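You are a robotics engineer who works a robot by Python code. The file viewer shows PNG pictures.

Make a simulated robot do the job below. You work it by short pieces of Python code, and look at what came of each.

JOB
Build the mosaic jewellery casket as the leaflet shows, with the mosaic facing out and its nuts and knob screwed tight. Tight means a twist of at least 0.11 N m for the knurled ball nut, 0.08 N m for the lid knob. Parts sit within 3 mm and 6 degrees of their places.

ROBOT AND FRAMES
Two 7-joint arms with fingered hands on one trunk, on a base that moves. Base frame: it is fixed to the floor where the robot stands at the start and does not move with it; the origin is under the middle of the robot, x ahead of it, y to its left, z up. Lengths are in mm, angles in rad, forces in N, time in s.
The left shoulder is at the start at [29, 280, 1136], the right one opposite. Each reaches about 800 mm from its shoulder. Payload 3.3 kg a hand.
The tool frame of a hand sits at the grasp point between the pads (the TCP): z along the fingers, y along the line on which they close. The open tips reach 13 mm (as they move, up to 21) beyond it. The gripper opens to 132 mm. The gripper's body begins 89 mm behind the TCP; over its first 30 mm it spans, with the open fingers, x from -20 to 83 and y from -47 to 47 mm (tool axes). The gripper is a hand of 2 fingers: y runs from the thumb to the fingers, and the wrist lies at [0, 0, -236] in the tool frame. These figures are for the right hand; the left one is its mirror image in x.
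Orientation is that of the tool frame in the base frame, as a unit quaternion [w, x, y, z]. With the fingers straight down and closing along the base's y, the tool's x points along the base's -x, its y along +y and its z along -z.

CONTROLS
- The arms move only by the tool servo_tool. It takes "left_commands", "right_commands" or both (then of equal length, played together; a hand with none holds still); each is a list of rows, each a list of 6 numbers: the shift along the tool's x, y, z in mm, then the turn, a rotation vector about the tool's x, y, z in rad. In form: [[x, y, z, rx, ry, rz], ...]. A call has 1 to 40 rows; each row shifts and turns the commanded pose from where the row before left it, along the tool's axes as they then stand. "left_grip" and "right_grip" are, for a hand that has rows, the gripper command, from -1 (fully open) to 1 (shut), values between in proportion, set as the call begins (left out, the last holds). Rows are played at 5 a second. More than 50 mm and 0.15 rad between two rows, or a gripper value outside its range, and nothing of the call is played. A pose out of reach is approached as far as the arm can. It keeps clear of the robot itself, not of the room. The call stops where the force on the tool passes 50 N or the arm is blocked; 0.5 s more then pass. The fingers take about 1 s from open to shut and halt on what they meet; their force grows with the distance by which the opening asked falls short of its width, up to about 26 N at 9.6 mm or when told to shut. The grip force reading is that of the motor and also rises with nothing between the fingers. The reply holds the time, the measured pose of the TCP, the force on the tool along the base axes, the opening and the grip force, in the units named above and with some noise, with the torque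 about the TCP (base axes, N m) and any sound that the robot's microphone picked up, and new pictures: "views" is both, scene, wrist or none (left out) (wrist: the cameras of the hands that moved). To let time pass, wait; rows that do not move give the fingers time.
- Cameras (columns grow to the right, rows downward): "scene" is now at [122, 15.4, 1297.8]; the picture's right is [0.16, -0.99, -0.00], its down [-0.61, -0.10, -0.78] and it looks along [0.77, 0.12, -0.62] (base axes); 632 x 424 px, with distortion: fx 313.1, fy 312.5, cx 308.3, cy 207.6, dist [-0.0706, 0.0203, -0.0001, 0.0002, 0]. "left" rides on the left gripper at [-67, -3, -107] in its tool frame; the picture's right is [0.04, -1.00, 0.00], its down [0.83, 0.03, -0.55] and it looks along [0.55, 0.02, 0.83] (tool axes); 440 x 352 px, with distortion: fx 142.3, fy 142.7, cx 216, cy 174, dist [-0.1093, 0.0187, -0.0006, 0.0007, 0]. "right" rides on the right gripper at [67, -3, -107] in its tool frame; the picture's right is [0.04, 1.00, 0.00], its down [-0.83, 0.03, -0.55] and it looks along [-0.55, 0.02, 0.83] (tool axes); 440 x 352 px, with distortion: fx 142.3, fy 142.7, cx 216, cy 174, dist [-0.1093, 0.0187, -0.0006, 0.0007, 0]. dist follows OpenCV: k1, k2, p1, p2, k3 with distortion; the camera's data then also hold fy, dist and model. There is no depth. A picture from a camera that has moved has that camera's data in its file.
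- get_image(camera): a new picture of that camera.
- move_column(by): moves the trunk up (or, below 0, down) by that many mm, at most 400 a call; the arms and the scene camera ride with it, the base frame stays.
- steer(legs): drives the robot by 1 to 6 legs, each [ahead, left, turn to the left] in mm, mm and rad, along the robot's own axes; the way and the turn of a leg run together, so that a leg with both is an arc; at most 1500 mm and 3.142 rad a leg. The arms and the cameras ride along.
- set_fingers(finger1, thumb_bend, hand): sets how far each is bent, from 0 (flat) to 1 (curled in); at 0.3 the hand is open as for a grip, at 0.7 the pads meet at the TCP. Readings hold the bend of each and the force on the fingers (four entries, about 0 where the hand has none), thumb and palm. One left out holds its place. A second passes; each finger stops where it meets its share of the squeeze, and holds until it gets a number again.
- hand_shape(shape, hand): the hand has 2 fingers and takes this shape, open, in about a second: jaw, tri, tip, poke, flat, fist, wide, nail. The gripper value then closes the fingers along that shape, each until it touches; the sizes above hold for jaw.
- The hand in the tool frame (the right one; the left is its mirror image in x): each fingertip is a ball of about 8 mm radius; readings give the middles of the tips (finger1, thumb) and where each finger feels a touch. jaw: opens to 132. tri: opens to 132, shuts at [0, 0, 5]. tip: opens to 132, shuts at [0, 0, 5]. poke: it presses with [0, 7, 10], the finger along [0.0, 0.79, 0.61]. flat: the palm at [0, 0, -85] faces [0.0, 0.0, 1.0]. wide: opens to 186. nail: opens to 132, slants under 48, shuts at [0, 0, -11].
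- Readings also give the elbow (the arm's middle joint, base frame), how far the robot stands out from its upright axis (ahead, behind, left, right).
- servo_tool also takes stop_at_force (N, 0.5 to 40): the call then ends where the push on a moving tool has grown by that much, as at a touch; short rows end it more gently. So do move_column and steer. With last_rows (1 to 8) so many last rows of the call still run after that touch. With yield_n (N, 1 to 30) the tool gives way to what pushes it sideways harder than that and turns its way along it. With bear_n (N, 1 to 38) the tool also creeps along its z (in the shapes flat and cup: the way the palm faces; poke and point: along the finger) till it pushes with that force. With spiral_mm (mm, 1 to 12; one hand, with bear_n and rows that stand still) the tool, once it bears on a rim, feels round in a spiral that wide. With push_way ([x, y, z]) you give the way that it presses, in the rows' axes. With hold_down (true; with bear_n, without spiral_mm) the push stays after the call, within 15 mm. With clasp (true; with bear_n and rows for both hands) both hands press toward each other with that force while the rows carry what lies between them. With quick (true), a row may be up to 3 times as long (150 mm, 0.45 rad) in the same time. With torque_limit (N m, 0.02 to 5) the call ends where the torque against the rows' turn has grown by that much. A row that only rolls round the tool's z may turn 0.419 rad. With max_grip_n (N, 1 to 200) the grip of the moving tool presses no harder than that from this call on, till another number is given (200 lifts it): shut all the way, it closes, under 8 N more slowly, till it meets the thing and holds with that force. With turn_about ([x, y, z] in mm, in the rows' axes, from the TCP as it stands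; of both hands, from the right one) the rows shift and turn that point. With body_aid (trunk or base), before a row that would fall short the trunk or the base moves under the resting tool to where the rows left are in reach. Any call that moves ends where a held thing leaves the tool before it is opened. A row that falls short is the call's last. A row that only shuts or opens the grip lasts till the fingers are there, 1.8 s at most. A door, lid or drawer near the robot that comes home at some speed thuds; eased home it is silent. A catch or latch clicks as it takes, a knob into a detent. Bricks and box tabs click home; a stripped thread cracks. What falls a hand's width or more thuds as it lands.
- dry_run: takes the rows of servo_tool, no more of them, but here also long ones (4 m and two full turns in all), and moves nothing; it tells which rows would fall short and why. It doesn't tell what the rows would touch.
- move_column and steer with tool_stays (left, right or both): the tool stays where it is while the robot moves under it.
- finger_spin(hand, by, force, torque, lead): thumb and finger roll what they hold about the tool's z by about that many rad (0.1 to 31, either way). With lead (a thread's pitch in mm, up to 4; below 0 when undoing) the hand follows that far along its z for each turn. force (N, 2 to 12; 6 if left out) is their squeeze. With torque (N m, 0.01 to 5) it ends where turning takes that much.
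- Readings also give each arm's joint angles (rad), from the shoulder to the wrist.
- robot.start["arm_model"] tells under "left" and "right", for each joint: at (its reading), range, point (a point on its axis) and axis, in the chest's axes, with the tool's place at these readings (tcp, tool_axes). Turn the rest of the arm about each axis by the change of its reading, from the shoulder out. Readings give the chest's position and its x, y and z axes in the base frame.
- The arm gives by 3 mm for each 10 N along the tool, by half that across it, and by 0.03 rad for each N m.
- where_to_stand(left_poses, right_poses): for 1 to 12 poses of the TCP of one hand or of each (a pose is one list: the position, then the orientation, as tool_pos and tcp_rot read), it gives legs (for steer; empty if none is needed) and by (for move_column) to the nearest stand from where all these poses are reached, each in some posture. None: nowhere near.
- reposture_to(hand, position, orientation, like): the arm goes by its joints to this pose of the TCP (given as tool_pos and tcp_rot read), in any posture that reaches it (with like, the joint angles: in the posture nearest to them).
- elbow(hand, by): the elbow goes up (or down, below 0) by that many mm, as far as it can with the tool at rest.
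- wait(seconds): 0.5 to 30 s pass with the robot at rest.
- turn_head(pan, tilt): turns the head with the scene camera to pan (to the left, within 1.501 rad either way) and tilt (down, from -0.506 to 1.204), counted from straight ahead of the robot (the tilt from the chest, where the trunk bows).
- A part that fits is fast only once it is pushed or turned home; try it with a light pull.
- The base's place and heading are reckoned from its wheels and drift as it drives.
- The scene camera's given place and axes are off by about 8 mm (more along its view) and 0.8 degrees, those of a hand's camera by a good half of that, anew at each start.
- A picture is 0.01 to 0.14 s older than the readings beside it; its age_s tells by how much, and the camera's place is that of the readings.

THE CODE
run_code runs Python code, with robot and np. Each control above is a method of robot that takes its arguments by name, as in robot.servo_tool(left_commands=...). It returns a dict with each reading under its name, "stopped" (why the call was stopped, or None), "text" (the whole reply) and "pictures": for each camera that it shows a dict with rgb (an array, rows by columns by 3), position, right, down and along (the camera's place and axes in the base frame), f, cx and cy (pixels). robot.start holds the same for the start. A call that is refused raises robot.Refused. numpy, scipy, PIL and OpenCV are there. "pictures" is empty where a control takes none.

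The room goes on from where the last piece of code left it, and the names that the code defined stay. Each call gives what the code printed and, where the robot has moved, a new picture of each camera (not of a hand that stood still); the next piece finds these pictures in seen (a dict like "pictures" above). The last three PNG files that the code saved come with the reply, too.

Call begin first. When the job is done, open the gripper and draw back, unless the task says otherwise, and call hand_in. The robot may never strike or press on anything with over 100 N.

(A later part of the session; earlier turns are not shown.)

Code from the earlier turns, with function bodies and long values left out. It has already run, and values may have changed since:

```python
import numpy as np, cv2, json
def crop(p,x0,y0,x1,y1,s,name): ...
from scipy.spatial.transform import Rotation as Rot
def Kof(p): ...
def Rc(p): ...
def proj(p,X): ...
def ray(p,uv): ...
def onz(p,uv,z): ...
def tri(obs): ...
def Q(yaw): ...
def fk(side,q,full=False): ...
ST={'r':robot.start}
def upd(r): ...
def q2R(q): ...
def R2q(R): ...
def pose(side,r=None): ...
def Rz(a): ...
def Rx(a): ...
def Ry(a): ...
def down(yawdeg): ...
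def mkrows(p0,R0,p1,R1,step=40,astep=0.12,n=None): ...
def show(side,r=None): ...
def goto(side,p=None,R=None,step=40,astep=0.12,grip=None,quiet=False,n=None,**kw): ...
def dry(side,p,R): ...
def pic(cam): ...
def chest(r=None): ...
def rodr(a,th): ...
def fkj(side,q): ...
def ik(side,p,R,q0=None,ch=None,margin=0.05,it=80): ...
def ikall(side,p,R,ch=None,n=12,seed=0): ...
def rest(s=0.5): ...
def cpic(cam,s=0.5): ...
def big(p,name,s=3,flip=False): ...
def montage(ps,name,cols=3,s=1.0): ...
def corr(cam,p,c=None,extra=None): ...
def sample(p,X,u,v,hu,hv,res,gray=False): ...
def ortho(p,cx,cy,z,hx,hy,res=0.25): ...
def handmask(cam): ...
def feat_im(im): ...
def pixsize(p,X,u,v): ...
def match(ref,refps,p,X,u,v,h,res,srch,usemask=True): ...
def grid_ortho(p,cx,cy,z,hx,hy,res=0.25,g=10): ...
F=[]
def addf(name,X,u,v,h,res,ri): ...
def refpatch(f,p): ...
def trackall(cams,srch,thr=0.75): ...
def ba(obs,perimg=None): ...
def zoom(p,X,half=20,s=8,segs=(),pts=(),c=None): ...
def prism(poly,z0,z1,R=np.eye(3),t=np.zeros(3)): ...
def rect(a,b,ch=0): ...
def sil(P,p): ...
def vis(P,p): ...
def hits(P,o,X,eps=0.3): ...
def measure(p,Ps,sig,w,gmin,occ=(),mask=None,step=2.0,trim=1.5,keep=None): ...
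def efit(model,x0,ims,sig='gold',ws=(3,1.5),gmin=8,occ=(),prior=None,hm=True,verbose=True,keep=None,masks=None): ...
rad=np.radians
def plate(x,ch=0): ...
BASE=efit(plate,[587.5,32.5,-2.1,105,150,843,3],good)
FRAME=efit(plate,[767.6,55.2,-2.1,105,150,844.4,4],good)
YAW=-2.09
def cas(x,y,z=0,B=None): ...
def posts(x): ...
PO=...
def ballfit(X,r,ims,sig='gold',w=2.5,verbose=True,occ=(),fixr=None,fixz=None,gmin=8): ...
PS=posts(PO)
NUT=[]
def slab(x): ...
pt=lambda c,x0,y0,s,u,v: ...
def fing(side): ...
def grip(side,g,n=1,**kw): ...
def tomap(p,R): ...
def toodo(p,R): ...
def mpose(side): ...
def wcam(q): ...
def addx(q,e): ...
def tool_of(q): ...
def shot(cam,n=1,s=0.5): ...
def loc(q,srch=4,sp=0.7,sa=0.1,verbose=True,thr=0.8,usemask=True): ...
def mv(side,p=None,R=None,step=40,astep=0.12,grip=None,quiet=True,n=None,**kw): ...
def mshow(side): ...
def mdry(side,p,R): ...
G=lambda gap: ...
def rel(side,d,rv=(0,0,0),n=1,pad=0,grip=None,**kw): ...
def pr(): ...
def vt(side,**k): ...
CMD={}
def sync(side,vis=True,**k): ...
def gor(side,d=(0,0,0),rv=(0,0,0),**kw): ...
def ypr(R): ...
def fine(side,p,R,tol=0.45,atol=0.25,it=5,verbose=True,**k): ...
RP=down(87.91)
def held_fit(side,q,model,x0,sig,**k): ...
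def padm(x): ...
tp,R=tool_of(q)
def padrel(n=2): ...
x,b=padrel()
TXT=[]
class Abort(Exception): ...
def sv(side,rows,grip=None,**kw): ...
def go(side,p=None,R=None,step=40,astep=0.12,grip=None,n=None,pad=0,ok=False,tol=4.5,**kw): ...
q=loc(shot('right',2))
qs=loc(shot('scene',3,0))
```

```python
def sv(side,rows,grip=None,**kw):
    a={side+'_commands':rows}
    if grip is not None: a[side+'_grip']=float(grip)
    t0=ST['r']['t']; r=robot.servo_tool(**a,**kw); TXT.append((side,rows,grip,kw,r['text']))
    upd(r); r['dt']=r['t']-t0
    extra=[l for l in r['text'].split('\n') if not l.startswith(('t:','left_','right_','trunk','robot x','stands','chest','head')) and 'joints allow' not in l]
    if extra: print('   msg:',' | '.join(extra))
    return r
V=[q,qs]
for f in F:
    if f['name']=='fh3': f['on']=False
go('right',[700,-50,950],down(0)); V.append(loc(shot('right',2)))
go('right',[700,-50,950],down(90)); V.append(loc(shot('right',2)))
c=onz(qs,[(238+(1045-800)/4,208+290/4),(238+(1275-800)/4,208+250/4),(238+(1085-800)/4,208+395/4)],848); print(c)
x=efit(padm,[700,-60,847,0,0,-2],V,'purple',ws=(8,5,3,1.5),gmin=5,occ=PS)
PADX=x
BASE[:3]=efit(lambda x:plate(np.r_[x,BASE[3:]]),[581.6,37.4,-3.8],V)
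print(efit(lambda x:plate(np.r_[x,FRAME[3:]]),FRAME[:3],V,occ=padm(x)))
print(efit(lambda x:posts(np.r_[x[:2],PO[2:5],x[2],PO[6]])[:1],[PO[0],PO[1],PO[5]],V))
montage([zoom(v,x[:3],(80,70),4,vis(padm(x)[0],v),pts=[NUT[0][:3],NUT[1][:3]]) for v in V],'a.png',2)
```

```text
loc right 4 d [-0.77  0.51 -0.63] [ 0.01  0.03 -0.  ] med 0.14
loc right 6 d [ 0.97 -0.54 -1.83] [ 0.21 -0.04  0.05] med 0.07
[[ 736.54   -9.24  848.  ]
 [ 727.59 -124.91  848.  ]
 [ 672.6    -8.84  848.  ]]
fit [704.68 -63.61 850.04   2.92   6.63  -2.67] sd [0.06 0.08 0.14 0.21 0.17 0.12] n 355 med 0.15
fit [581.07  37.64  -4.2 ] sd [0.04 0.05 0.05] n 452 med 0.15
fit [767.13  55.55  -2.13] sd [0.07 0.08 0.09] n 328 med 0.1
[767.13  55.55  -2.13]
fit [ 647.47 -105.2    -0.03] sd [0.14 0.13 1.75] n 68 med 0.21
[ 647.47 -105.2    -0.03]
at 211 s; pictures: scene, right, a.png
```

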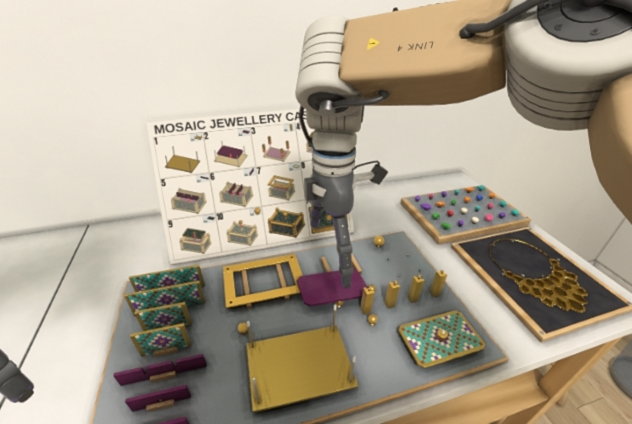

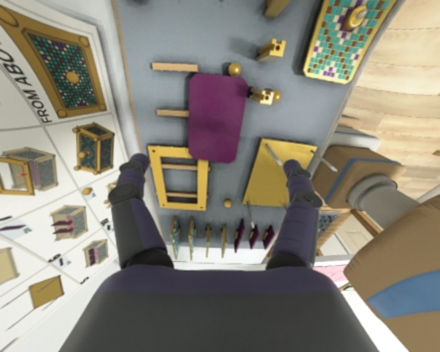

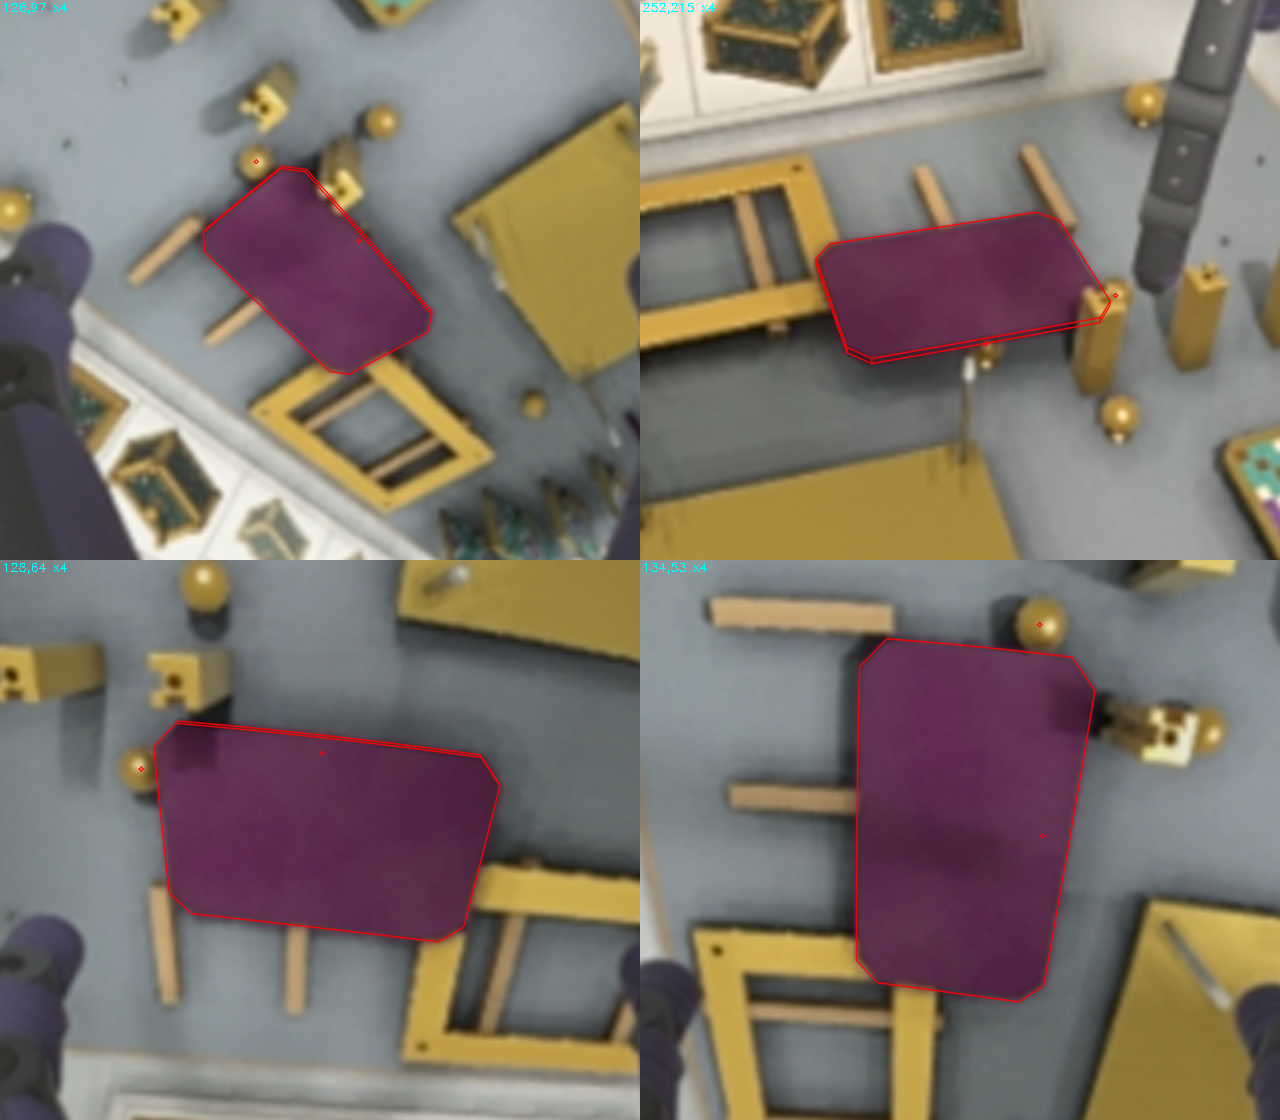

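```python
print(onz(V[3],[(134+(730-640)/4,53+(786-560)/4),(134+(730-640)/4,53+(808-560)/4),(134+(855-640)/4,53+(790-560)/4),(134+(855-640)/4,53+(815-560)/4)],843))
Rpad=Rot.from_euler('xyz',PADX[3:6],degrees=True).as_matrix()
Rg=Rpad@down(90)
gp=PADX[:3]+Rpad@[0,9,6.5]
print(gp,ypr(Rg),mdry('right',gp,Rg))
go('right',gp+Rpad@[0,0,70],Rg,grip=G(92))
q=fine('right',gp+Rpad@[0,0,22],Rg,tol=0.6,atol=0.35)
x=efit(padm,PADX,[q],'purple',gmin=5,prior=[2,2,.3,.3,.3,2])
big(q,'a.png',3)
```

```text
[[790.92 -79.01 843.  ]
 [792.17 -71.04 843.  ]
 [744.2  -78.3  843.  ]
 [744.66 -69.29 843.  ]]
[705.88 -55.   856.94] [87.   -2.9   6.64] every row is in reach
fine right err [-0.07 -0.    0.45] [-0.34  0.07  0.26] it 3
fit [705.08 -63.66 850.59   2.48   6.73  -2.81] sd [0.06 0.05 0.12 0.15 0.28 0.07] n 162 med 0.09
at 217 s; pictures: scene, right, a.png
```

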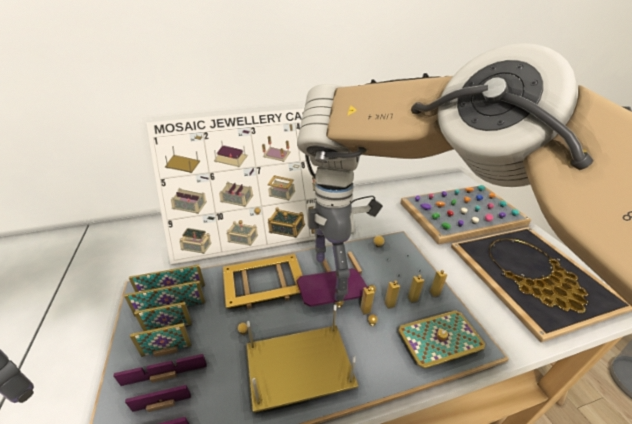

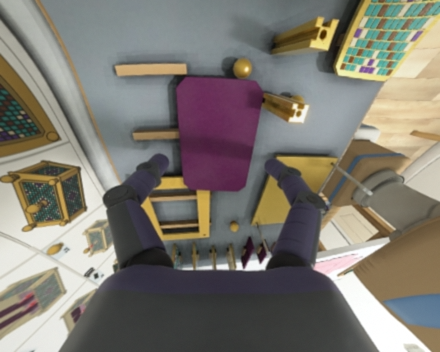

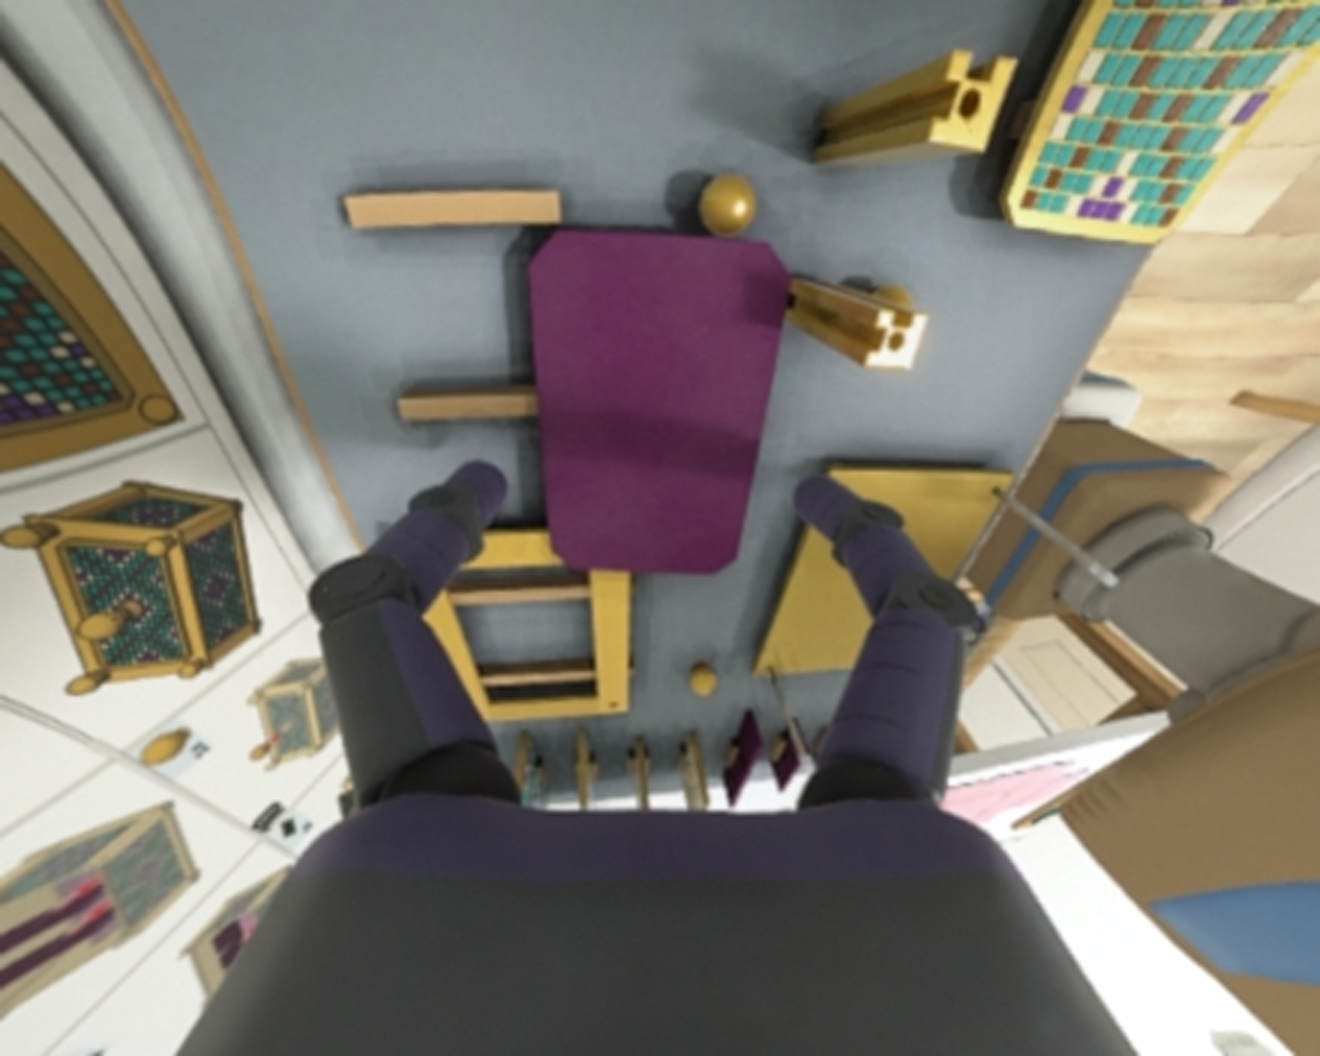

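```python
gp=PADX[:3]+Rpad@[0,9,5.7]
go('right',gp,step=5,stop_at_force=4); rest(); mshow('right')
q=loc(shot('right')); print(tool_of(q)[0]-gp)
r=grip('right',1,max_grip_n=10); rest(); mshow('right'); fing('right')
go('right',gp+[0,0,12],step=4); rest(); mshow('right')
go('right',gp+[0,0,40],step=8); rest(); mshow('right')
q=loc(shot('right',2)); qs=loc(shot('scene',2)); tp,R=tool_of(q)
x=efit(padm,np.r_[PADX[:3]+[0,0,40],PADX[3:]],[q,qs],'purple',gmin=5,hm=False,keep=lambda X:abs(X[:,1]-tp[1])>14)
montage([zoom(q,x[:3],(80,80),4,vis(padm(x)[0],q)),zoom(qs,x[:3],(53,53),6,vis(padm(x)[0],qs),pts=[NUT[0][:3]])],'a.png',2)
```

```text
t=218.4 right p=[705.4 -55.5 857.3] ypr=[87.18 -2.35  6.79] F=[-0.2, 0.2, 0.1] M=[0.01, 0.01, -0.03] gap=90.9 gf=0.0 stop=None
loc right 2 d [ 0.05  0.49 -1.47] [ 0.07 -0.08  0.1 ] med 0.03
[-0.59  0.01  0.54]
t=220.7 right p=[705.6 -55.5 858.1] ypr=[87.26 -2.44  6.71] F=[0.7, -0.9, 1.8] M=[0.0, -0.04, -0.01] gap=72.2 gf=9.8 stop=None
jaw 72.2 [[-0.3, 43.6, 5.2], [0.9, -45.1, 5.4]] [0.49, 0.48] 9.8 [9.3, 0.0, 0.1, 0.1, 9.1, 0.1]
t=222.2 right p=[705.8 -56.3 868.8] ypr=[87.17 -2.43  6.87] F=[-0.4, 0.6, -0.4] M=[0.02, 0.02, -0.02] gap=62.6 gf=10.3 stop=None
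t=223.9 right p=[706.5 -55.4 895.8] ypr=[87.18 -2.35  6.79] F=[0.0, 0.0, -0.9] M=[0.02, -0.03, 0.0] gap=62.6 gf=10.1 stop=None
loc right 4 d [-0.66  0.14 -0.89] [ 0.02 -0.06  0.04] med 0.07
loc scene 18 d [0.29 0.29 0.4 ] [-0.01  0.03  0.  ] med 0.06
fit [710.67 -63.52 885.62   3.76  11.2   -2.59] sd [0.05 0.04 0.08 0.11 0.17 0.07] n 205 med 0.12
at 225 s; pictures: scene, right, a.png
```

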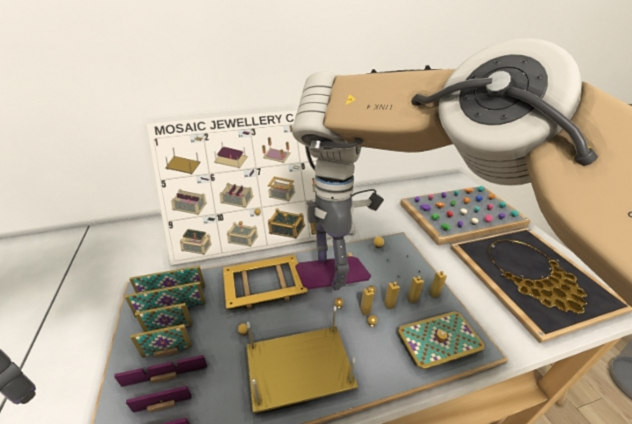

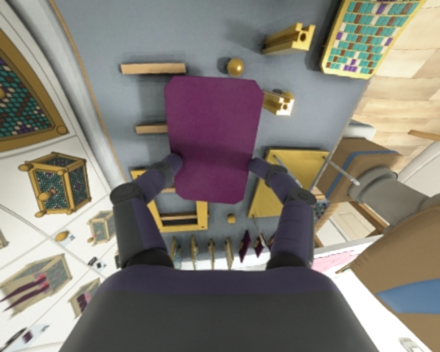

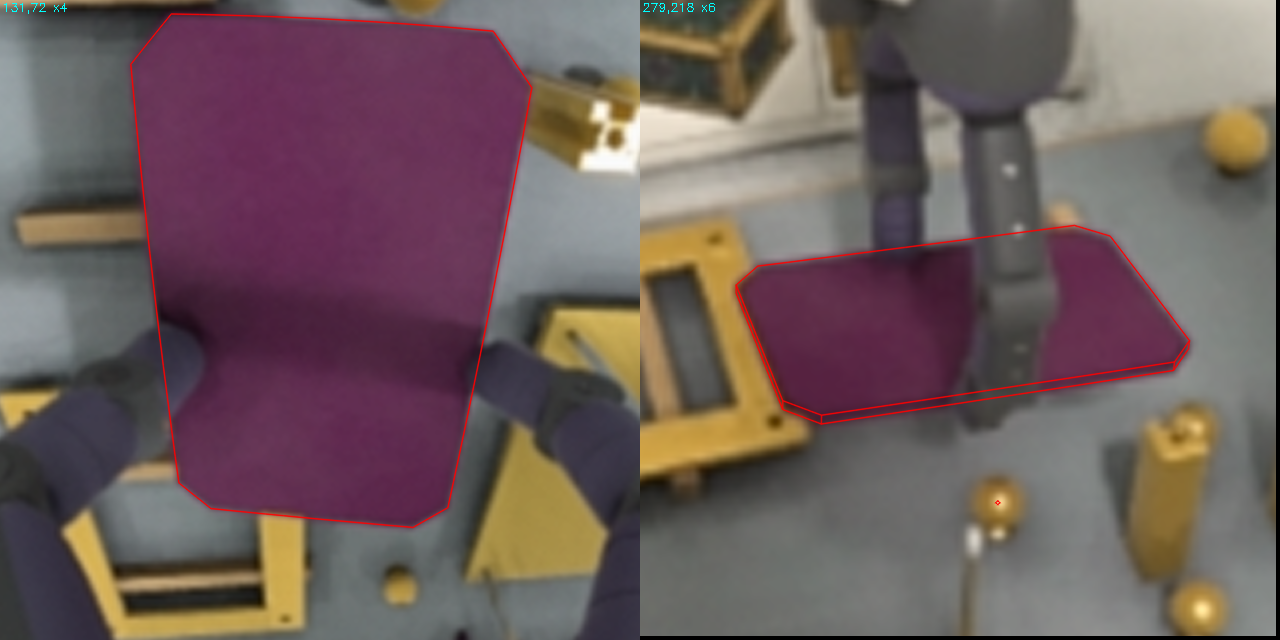

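```python
def inhand(tp,R,pos,Ro): return R.T@(np.array(pos)-tp), R.T@Ro
def tool_for(H,pos,Ro):
    R=Ro@H[1].T; return np.array(pos,float)-R@H[0], R
E3=lambda a:Rot.from_euler('xyz',a,degrees=True).as_matrix()
H=inhand(tp,R,x[:3],E3(x[3:])); print(H[0])
Rc0=Rz(rad(BASE[2]))
go('right',*tool_for(H,[705,-55,926],Rc0),step=6,astep=0.03); rest(); mshow('right')
assert abs(ST['r']['right_finger_gap']-62.6)<2
go('right',*tool_for(H,[BASE[0],BASE[1],926],Rc0),step=10); rest(); mshow('right')
def padrel(n=2):
    q=loc(shot('right',n),verbose=False); qs=loc(shot('scene',n,0),verbose=False); tp,R=tool_of(q)
    x0=np.r_[tp+R@H[0],Rot.from_matrix(R@H[1]).as_euler('xyz',degrees=True)]
    x=efit(padm,x0,[q,qs],'purple',gmin=5,hm=False,keep=lambda X:abs(X[:,1]-tp[1])>14,verbose=True)
    b=efit(lambda x:plate(np.r_[x,BASE[3:]]),BASE[:3],[q,qs],occ=padm(x),hm=False,verbose=False)
    print('tcp',tp,ypr(R),'pad',x,'base',b,'pad-base',x[:2]-b[:2],x[5]-b[2])
    montage([zoom(q,x[:3],(80,80),4,vis(padm(x)[0],q)+vis(plate(np.r_[b,BASE[3:]])[0],q)),zoom(qs,x[:3],(80,80),4,vis(padm(x)[0],qs)+vis(plate(np.r_[b,BASE[3:]])[0],qs))],'a.png',2)
    return x,b
x,b=padrel()
```

```text
[ 8.77 -6.26  9.27]
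t=227.1 right p=[698.5 -45.5 935.7] ypr=[86.54  1.34 -4.1 ] F=[0.0, 0.7, 0.1] M=[-0.01, 0.02, -0.01] gap=62.6 gf=10.4 stop=None
t=231.8 right p=[573.2  48.  936.2] ypr=[86.39  1.25 -4.01] F=[0.6, -0.8, 0.0] M=[0.02, 0.01, 0.02] gap=62.3 gf=10.1 stop=None
fit [579.77  37.88 925.93   0.41  -0.63  -4.08] sd [0.05 0.04 0.09 0.11 0.16 0.07] n 238 med 0.15
tcp [573.51  47.21 935.62] [86.37  1.34 -3.99] pad [579.77  37.88 925.93   0.41  -0.63  -4.08] base [580.76  37.17  -4.26] pad-base [-1.    0.71] 0.17396084167929793
at 232 s; pictures: scene, right, a.png
```

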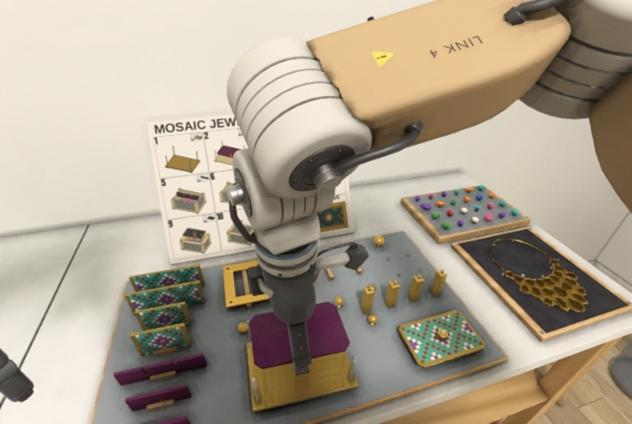

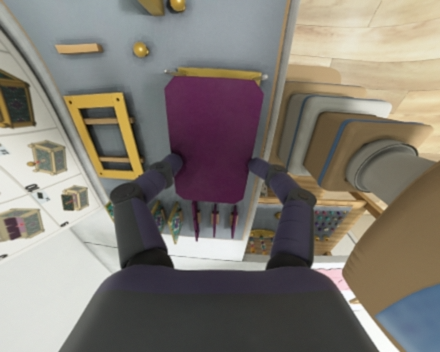

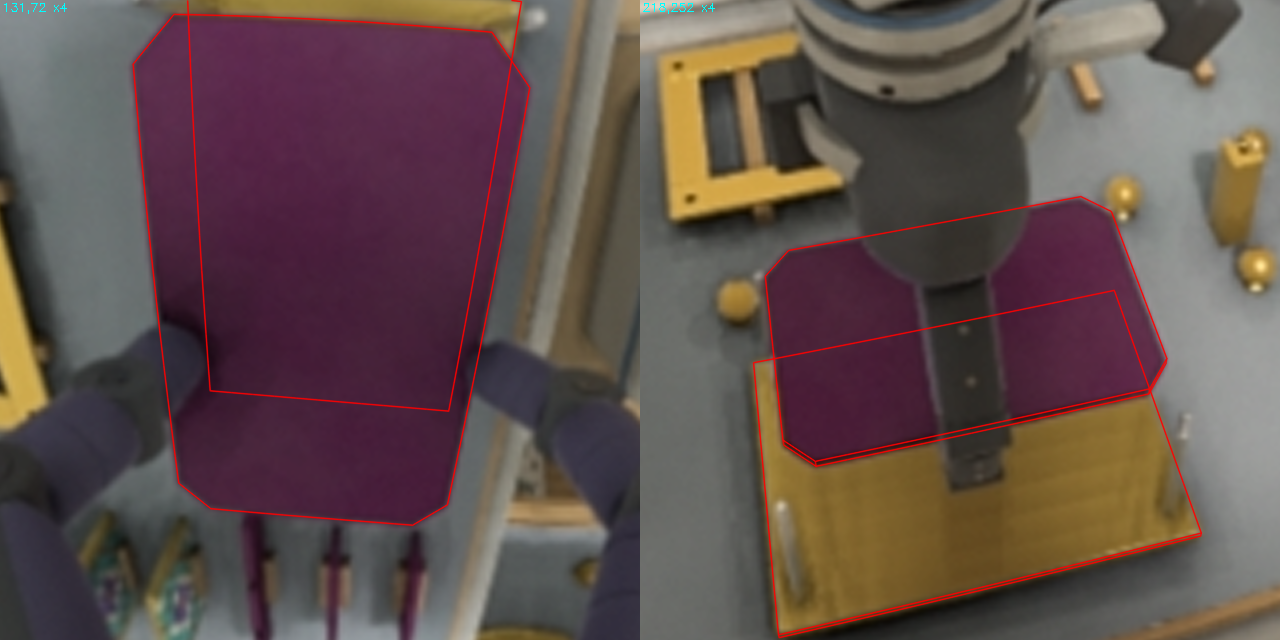

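```python
q=loc(shot('right'),verbose=False); tp,R=tool_of(q); H=inhand(tp,R,x[:3],E3(x[3:]))
gor('right',[1.0,-0.7,-68],step=7); rest(); mshow('right')
x,b=padrel()
```

```text
t=235.7 right p=[575.7  46.8 867.6] ypr=[86.39  1.25 -4.01] F=[0.2, -0.4, -0.8] M=[-0.03, 0.0, 0.01] gap=62.5 gf=9.8 stop=None
fit [581.22  37.7  857.69   0.13  -0.28  -3.95] sd [0.06 0.04 0.1  0.12 0.22 0.07] n 234 med 0.15
tcp [574.93  47.12 867.03] [86.45  1.34 -4.05] pad [581.22  37.7  857.69   0.13  -0.28  -3.95] base [580.22  37.99  -4.12] pad-base [ 1.01 -0.29] 0.17132514597598014
at 236 s; pictures: scene, right, a.png
```

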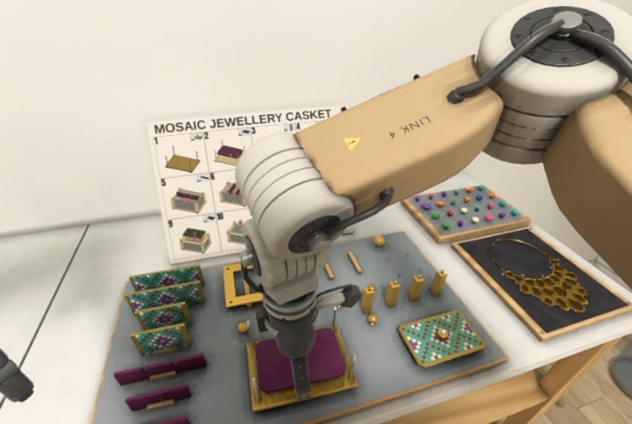

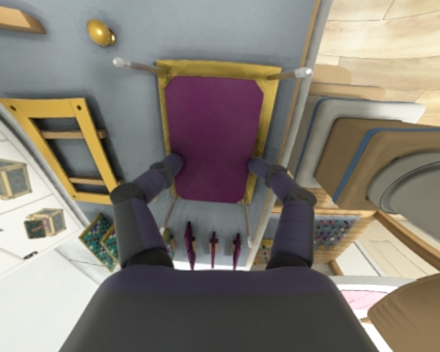

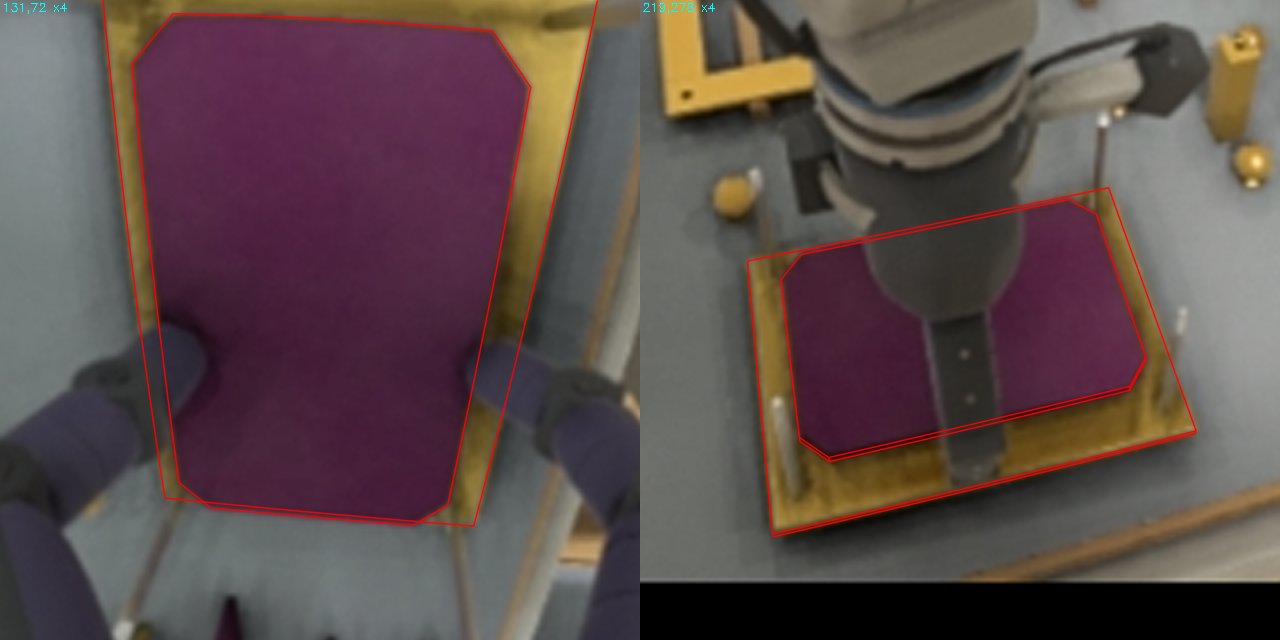

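```python
gor('right',[-0.7,0.2,-6.5],step=2,stop_at_force=3); rest(); mshow('right')
grip('right',G(88)); rest(); mshow('right')
gor('right',[0,0,80],step=10)
go('right',[581,0,960],down(90),grip=-1)
q=loc(shot('right',2)); qs=loc(shot('scene',2))
x=efit(lambda x:padm(np.r_[x[:3],0,0,x[3]]),[BASE[0],BASE[1],845.3,BASE[2]],[q,qs],'purple',gmin=5)
PADP=padm(np.r_[x[:3],0,0,x[3]])
b=efit(lambda x:plate(np.r_[x,BASE[3:]]),BASE[:3],[q,qs],occ=PADP)
montage([zoom(v,x[:3],(70,70),5,vis(PADP[0],v)+vis(plate(np.r_[b,BASE[3:]])[0],v)) for v in(q,qs)],'a.png',2)
```

```text
t=238.0 right p=[574.5  46.4 862. ] ypr=[86.39  1.25 -4.01] F=[-0.5, -1.2, 0.2] M=[0.01, -0.01, 0.02] gap=62.5 gf=9.7 stop=None
t=239.8 right p=[574.5  46.4 862.1] ypr=[86.39  1.25 -4.01] F=[0.6, -0.5, 0.5] M=[-0.01, -0.01, 0.0] gap=84.5 gf=0.0 stop=None
loc right 3 d [ 0.37  0.32 -0.04] [-0.   -0.01 -0.02] med 0.04
loc scene 15 d [0.16 0.39 0.17] [-0.02  0.01 -0.  ] med 0.05
fit [581.66  37.92 847.96  -4.25] sd [0.09 0.08 0.2  0.1 ] n 201 med 0.12
fit [580.9   37.29  -4.3 ] sd [0.05 0.07 0.06] n 268 med 0.12
at 243 s; pictures: scene, right, a.png
```

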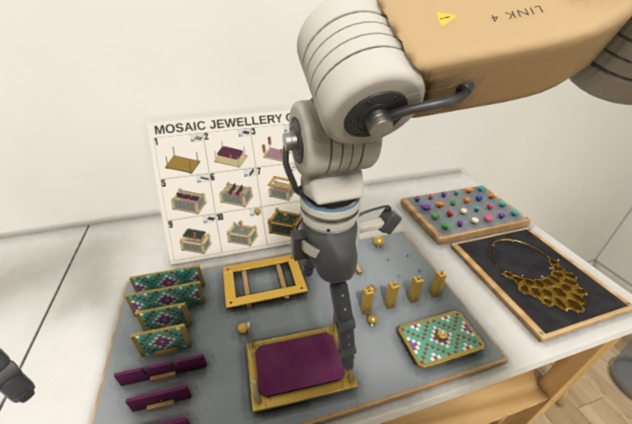

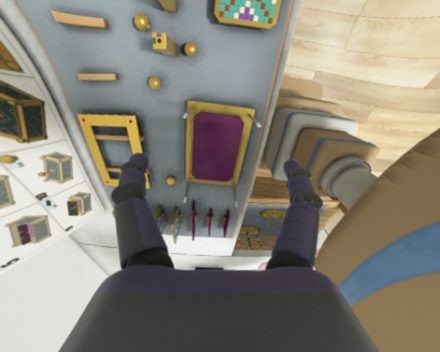

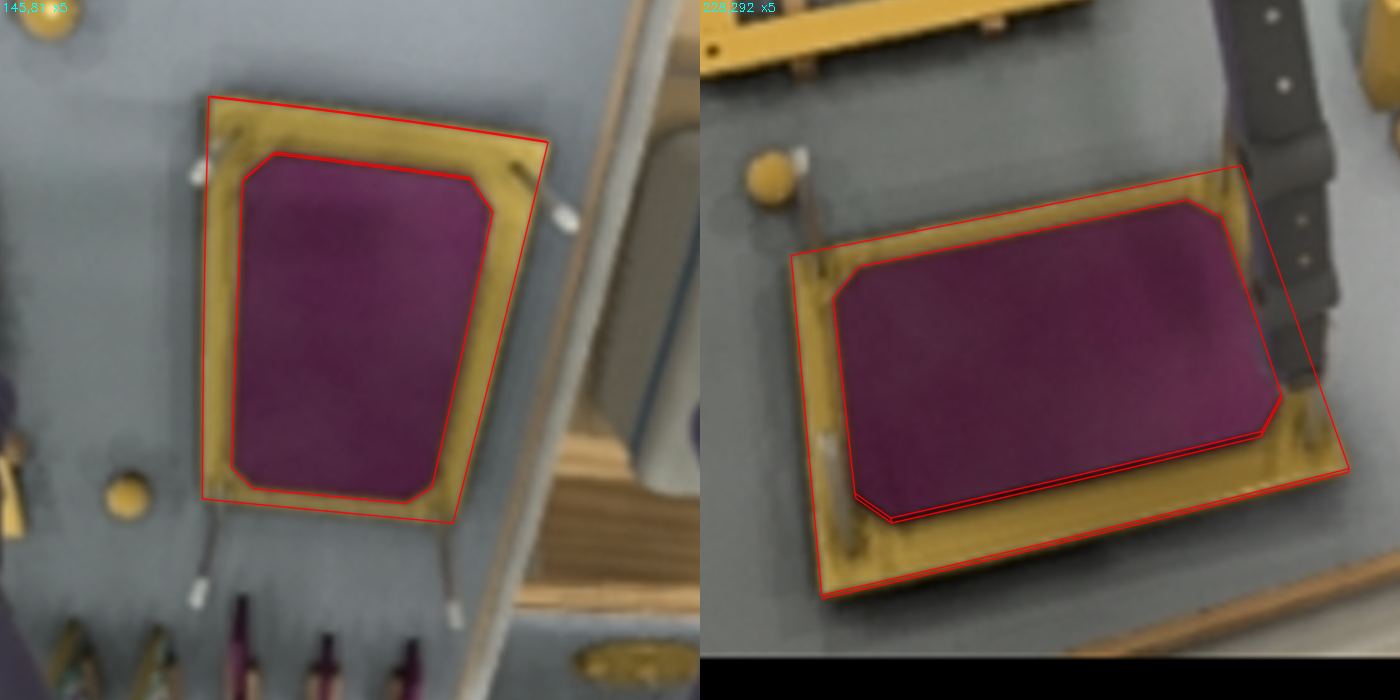

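```python
BASE[:3]=b
cp,cR=chest(); q0=ST['r']['right_joint angles']
tg=[('p1',[647,-105,881],90),('p4',[642,-249,881],90),('p4',[642,-249,960],0),('NL',cas(-43,66,120),86),('NL',cas(-43,66,48),86),('NR',cas(-43,-66,120),176),('FR',cas(43,-66,120),176),('FL',cas(43,66,120),-4),('FL',cas(43,66,48),-4)]
for dy,dz in [(0,0),(0,-150),(40,-150),(40,-220)]:
    print(dy,dz)
    for n,p,y in tg:
        qq,e,el=ik('right',p,down(y),q0,(cp+[0,dy,dz],cR),margin=0.02); print('  ',n,round(e,1),qq,el)
```

```text
0 0
   p1 0.0 [ 2.08  0.38 -2.19  1.6  -1.13  0.42 -0.39] [ 497.05 -236.98 1248.25]
   p4 0.0 [ 2.15  0.69 -2.33  1.57 -1.17  0.41 -0.77] [ 454.29 -320.92 1241.38]
   p4 0.0 [ 2.25  0.68 -2.18  1.47 -1.45  0.49  0.67] [ 444.25 -315.66 1266.78]
   NL 0.0 [ 2.24 -0.1  -1.81  1.63 -1.22  0.6   0.26] [ 478.03  -95.41 1298.93]
   NL 0.0 [ 2.07 -0.12 -1.89  1.68 -1.15  0.41  0.31] [ 501.26  -89.9  1255.44]
   NR 0.1 [ 2.39  0.31 -2.01  2.08 -1.05  0.56 -1.32] [ 452.63 -214.89 1328.05]
   FR 0.2 [ 2.36  0.18 -2.23  1.68 -1.    0.68 -1.62] [ 466.04 -180.73 1321.05]
   FL 0.1 [ 2.11 -0.22 -1.89  1.06 -1.45  0.63  1.31] [ 490.03  -60.33 1260.67]
   FL 0.1 [ 1.94 -0.19 -1.89  1.14 -1.36  0.44  1.4 ] [ 510.29  -70.19 1217.46]
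0 -150
   p1 0.3 [ 2.4   0.28 -2.2   1.41 -1.35  0.79 -0.59] [ 455.28 -209.09 1176.95]
   p4 0.1 [ 2.46  0.53 -2.4   1.35 -1.45  0.75 -1.01] [ 430.06 -280.9  1167.8 ]
   p4 17.1 [ 2.64  0.42 -2.55  1.29 -1.45  0.92  0.49] [ 402.09 -254.53 1207.63]
   NL 0.1 [ 2.63 -0.23 -1.95  1.22 -1.41  1.13 -0.16] [ 395.9   -59.94 1217.84]
   NL 0.0 [ 2.43 -0.12 -1.8   1.49 -1.31  0.83  0.12] [ 442.52  -89.77 1189.87]
   NR 0.0 [ 2.75  0.22 -2.05  1.74 -1.22  1.05 -1.64] [ 374.47 -190.79 1243.97]
   FR 0.0 [ 2.67 -0.01 -2.42  1.34 -1.11  1.21 -1.92] [ 401.61 -128.79 1230.31]
   FL 0.2 [ 2.6  -0.38 -2.52  0.96 -0.75  1.47  1.6 ] [ 406.45  -27.19 1194.13]
   FL 0.3 [ 2.34 -0.36 -2.16  0.87 -1.44  1.05  1.14] [ 448.96  -26.51 1150.84]
40 -150
   p1 0.0 [ 2.42  0.36 -2.25  1.42 -1.37  0.78 -0.69] [ 448.56 -192.67 1175.68]
   p4 0.0 [ 2.47  0.55 -2.51  1.26 -1.45  0.78 -1.16] [ 427.16 -248.34 1165.27]
   p4 28.0 [ 2.66  0.52 -2.55  1.31 -1.45  0.83  0.44] [ 391.11 -242.28 1200.44]
   NL 0.0 [ 2.62 -0.07 -1.89  1.39 -1.43  1.05 -0.14] [ 404.39  -64.55 1225.04]
   NL 0.0 [ 2.42  0.02 -1.79  1.64 -1.31  0.79  0.12] [ 447.16  -90.54 1193.26]
   NR 0.0 [ 2.77  0.32 -2.09  1.8  -1.28  1.03 -1.74] [ 367.23 -179.66 1241.47]
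   FR 0.0 [ 2.69  0.08 -2.45  1.39 -1.15  1.17 -2.02] [ 399.02 -115.02 1232.91]
   FL 0.1 [ 2.54 -0.38 -2.52  0.87 -1.31  1.46  1.04] [ 417.49   12.66 1184.89]
   FL 0.1 [ 2.34 -0.17 -2.04  1.08 -1.45  0.9   1.2 ] [ 460.98  -38.02 1165.34]
40 -220
   p1 0.1 [ 2.55  0.16 -2.48  1.18 -1.45  1.08 -0.94] [ 430.75 -141.57 1137.17]
   p4 24.3 [ 2.64  0.52 -2.55  1.3  -1.45  0.83 -1.14] [ 395.49 -242.58 1127.1 ]
   p4 57.8 [ 2.8   0.5  -2.55  1.32 -1.45  0.85  0.46] [ 360.5  -236.58 1152.15]
   NL 0.1 [ 2.88 -0.34 -2.42  1.11 -1.32  1.61 -0.47] [ 342.14    3.15 1166.73]
   NL 0.0 [ 2.61 -0.06 -1.89  1.4  -1.42  1.04 -0.13] [ 405.8   -65.78 1154.3 ]
   NR 0.0 [ 2.95  0.08 -2.37  1.49 -1.41  1.34 -2.16] [ 329.41 -114.94 1195.68]
   FR 29.3 [ 2.8  -0.01 -2.55  1.25 -1.23  1.34 -2.18] [ 389.51  -73.81 1166.15]
   FL 26.6 [ 2.71 -0.38 -2.55  0.89 -1.23  1.53  1.1 ] [ 383.81   12.27 1140.66]
   FL 0.2 [ 2.54 -0.38 -2.51  0.87 -1.33  1.45  1.02] [ 418.85   12.85 1113.55]
at 243 s; pictures: none, as the robot has not moved
```

```python
for f in F:
    if f['name']=='fh3': f['on']=True
PW=6.7; PH=54.
def postm(x): # x: bottom centre xyz, euler xyz deg
    return [prism(rect(PW,PW),0,PH,E3(x[3:6]),x[:3])]
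def fingerocc(side,tp,R,gap):
    """rough solids of the two fingers, for hiding"""
    out=[]; t=gap/2+8
    for s in(1,-1):
        pts=[(s*t,5),(s*(t*0.85+13),-11),(s*(t*0.5+36),-42),(s*34,-92)]
        for (a,b),w in zip(zip(pts[:-1],pts[1:]),(9,10,11)):
            A=np.array([0,a[0],a[1]]);B=np.array([0,b[0],b[1]]); d=B-A; L=np.linalg.norm(d); d/=L
            Rl=np.c_[[1,0,0],np.cross(d,[1,0,0]),d]
            out.append(prism(rect(w+1.5,w+0.5),-7 if w==9 else -4,L+4,R@Rl,tp+R@A))
    return out
POSTS=[np.r_[np.array([PO[0],PO[1],832.1])+Rz(rad(YAW))@[0,-PO[6]*k,0],0,0,YAW] for k in range(4)]
upd(robot.turn_head(pan=-0.4,tilt=0.85))
def look(side='right',n=2,scene=True):
    q=loc(shot(side,n),verbose=False); tp,R=tool_of(q); occ=fingerocc(side,tp,R,ST['r'][side+'_finger_gap'])
    qs=loc(shot('scene',n,0),verbose=False) if scene else None
    return q,qs,tp,R,occ
def above_post(k,yaw):
    P=POSTS[k]; R=down(yaw+P[5])
    go('right',[P[0],P[1],950],R,grip=G(30))
    fine('right',[P[0],P[1],905],R)
    q,qs,tp,Rt,occ=look()
    x=efit(lambda x:postm(np.r_[x[:2],832.1,0,0,x[2]]),[P[0],P[1],P[5]],[q,qs],hm=False,occ=occ,ws=(2,1.2),prior=[2,2,2])
    M=postm(np.r_[x[:2],832.1,0,0,x[2]])[0]
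    montage([zoom(q,M['c'],40,8,vis(M,q)+[sg+((0,255,0),) for o in occ[:1] for sg in vis(o,q)]),zoom(qs,M['c'],40,8,vis(M,qs)),grid_ortho(q,P[0],P[1],886,16,16,0.05,5)],'a.png',3)
    return x
x=above_post(0,90)
```

```text
fine right err [-0.32 -0.57 -0.32] [-0.06  0.01 -0.11] it 4
fit [ 646.91 -104.78   -0.52] sd [0.14 0.29 1.57] n 46 med 0.29
at 252 s; pictures: scene, right, a.png
```

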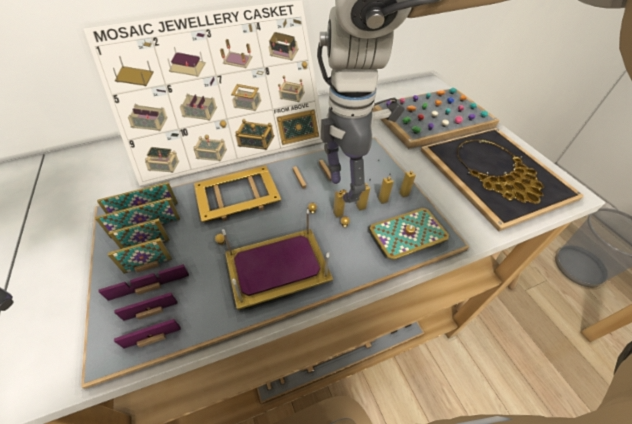

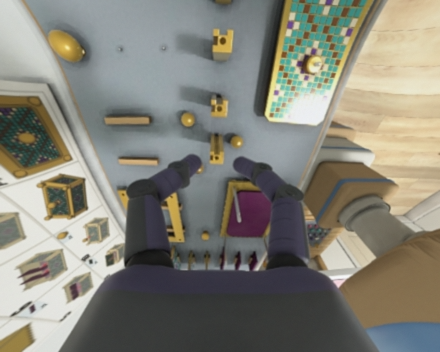

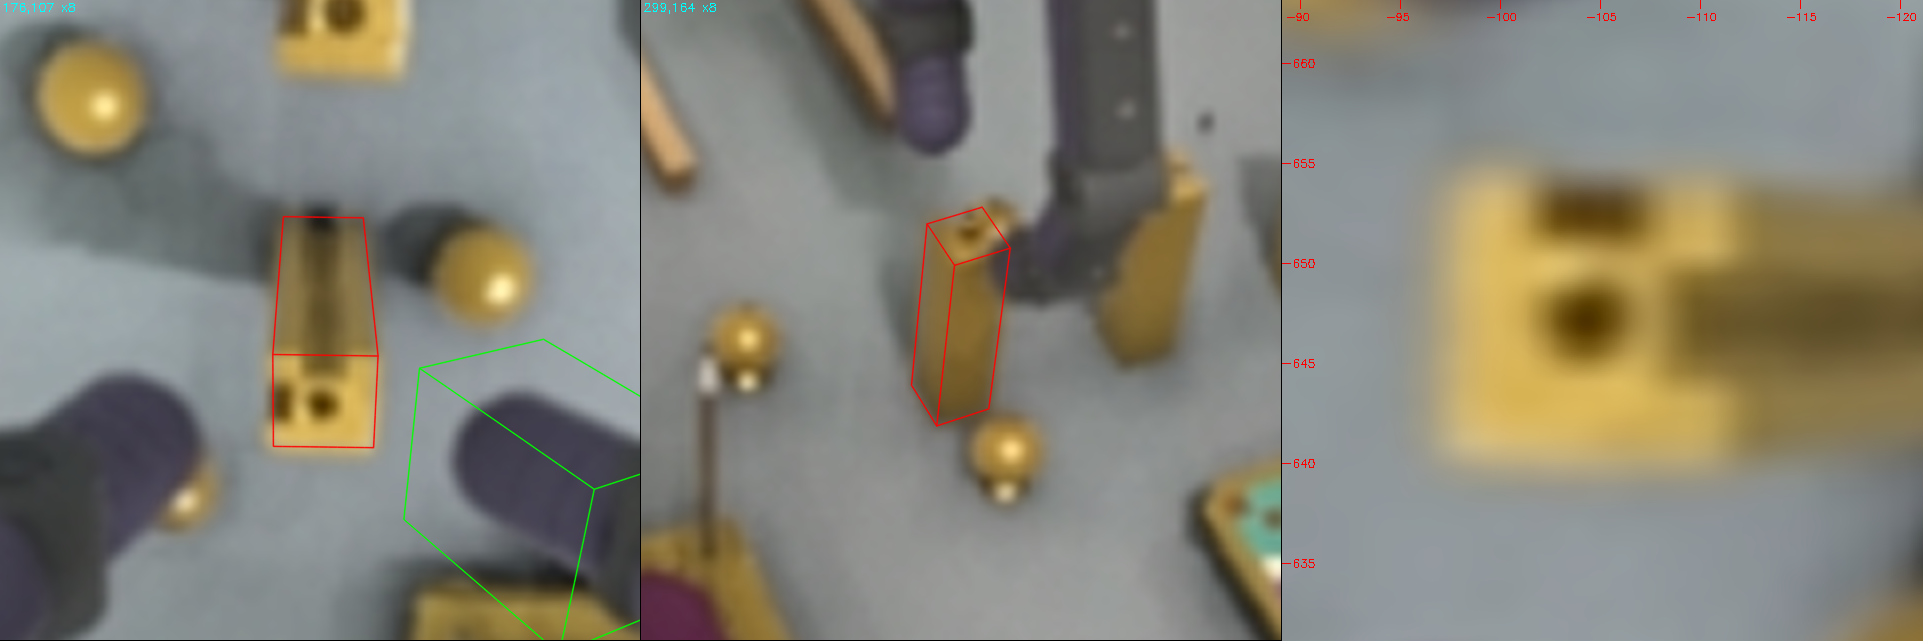

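```python
Pp=np.array([647.1,-104.8,876]); Rp=down(90-1.5)
go('right',Pp+[0,0,8],Rp,step=7)
q=fine('right',Pp,Rp,tol=0.4,atol=0.3)
tp0,R0_=tool_of(q)
grip('right',1,max_grip_n=20); rest(); mshow('right'); fing('right')
gor('right',[0,0,12],step=3); rest(); mshow('right')
gor('right',[0,0,40],step=8); rest(); mshow('right'); fing('right')
H=inhand(tp0,R0_,[647.1,-104.8,832.1],Rz(rad(-1.5))); print(H[0])
def postfit(H,show=True,extra=(),pri=(1,1,.7,3,3,3),occ2=()):
    q,qs,tp,R,occ=look()
    x0=np.r_[tp+R@H[0],Rot.from_matrix(R@H[1]).as_euler('xyz',degrees=True)]
    x=efit(postm,x0,[q,qs]+list(extra),hm=False,occ=occ+list(occ2),ws=(2.5,1.2),prior=pri,verbose=False)
    print('pred',x0,'\nfit ',x); M=postm(x)[0]
    if show: montage([zoom(v,M['c'],40,8,vis(M,v)) for v in [q,qs]+list(extra)],'a.png',3)
    return x,q,qs,tp,R
x,q,qs,tp,R=postfit(H)
```

```text
fine right err [ 0.41 -0.35  0.5 ] [ 0.42  0.12 -0.14] it 4
t=260.5 right p=[ 647.9 -105.1  877.3] ypr=[88.22 -0.4   0.09] F=[0.0, 0.5, -0.4] M=[-0.01, 0.0, 0.02] gap=8.5 gf=20.3 stop=None
jaw 8.5 [[0.6, 10.9, 3.7], [0.0, -9.6, 4.3]] [0.69, 0.68] 20.3 [17.4, 0.0, 0.0, 0.0, 17.3, 0.0]
t=262.3 right p=[ 646.8 -105.4  888.4] ypr=[88.38  0.    0.32] F=[0.1, 1.4, -0.6] M=[0.01, -0.01, 0.0] gap=7.4 gf=19.5 stop=None
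t=264.1 right p=[ 647.  -106.3  928.8] ypr=[88.38  0.    0.32] F=[-0.2, 0.5, -0.2] M=[0.01, 0.0, 0.0] gap=7.4 gf=19.9 stop=None
jaw 7.4 [[0.4, 11.0, 6.0], [0.0, -9.6, 4.3]] [0.68, 0.68] 19.9 [18.4, 0.0, 0.0, 0.1, 18.4, 0.0]
[-0.02  0.32 44.41]
pred [ 646.09 -105.62  883.38   -0.41    0.2    -1.52] 
fit  [ 647.33 -106.46  884.83   -4.52   -0.58    2.25]
at 265 s; pictures: scene, right, a.png
```

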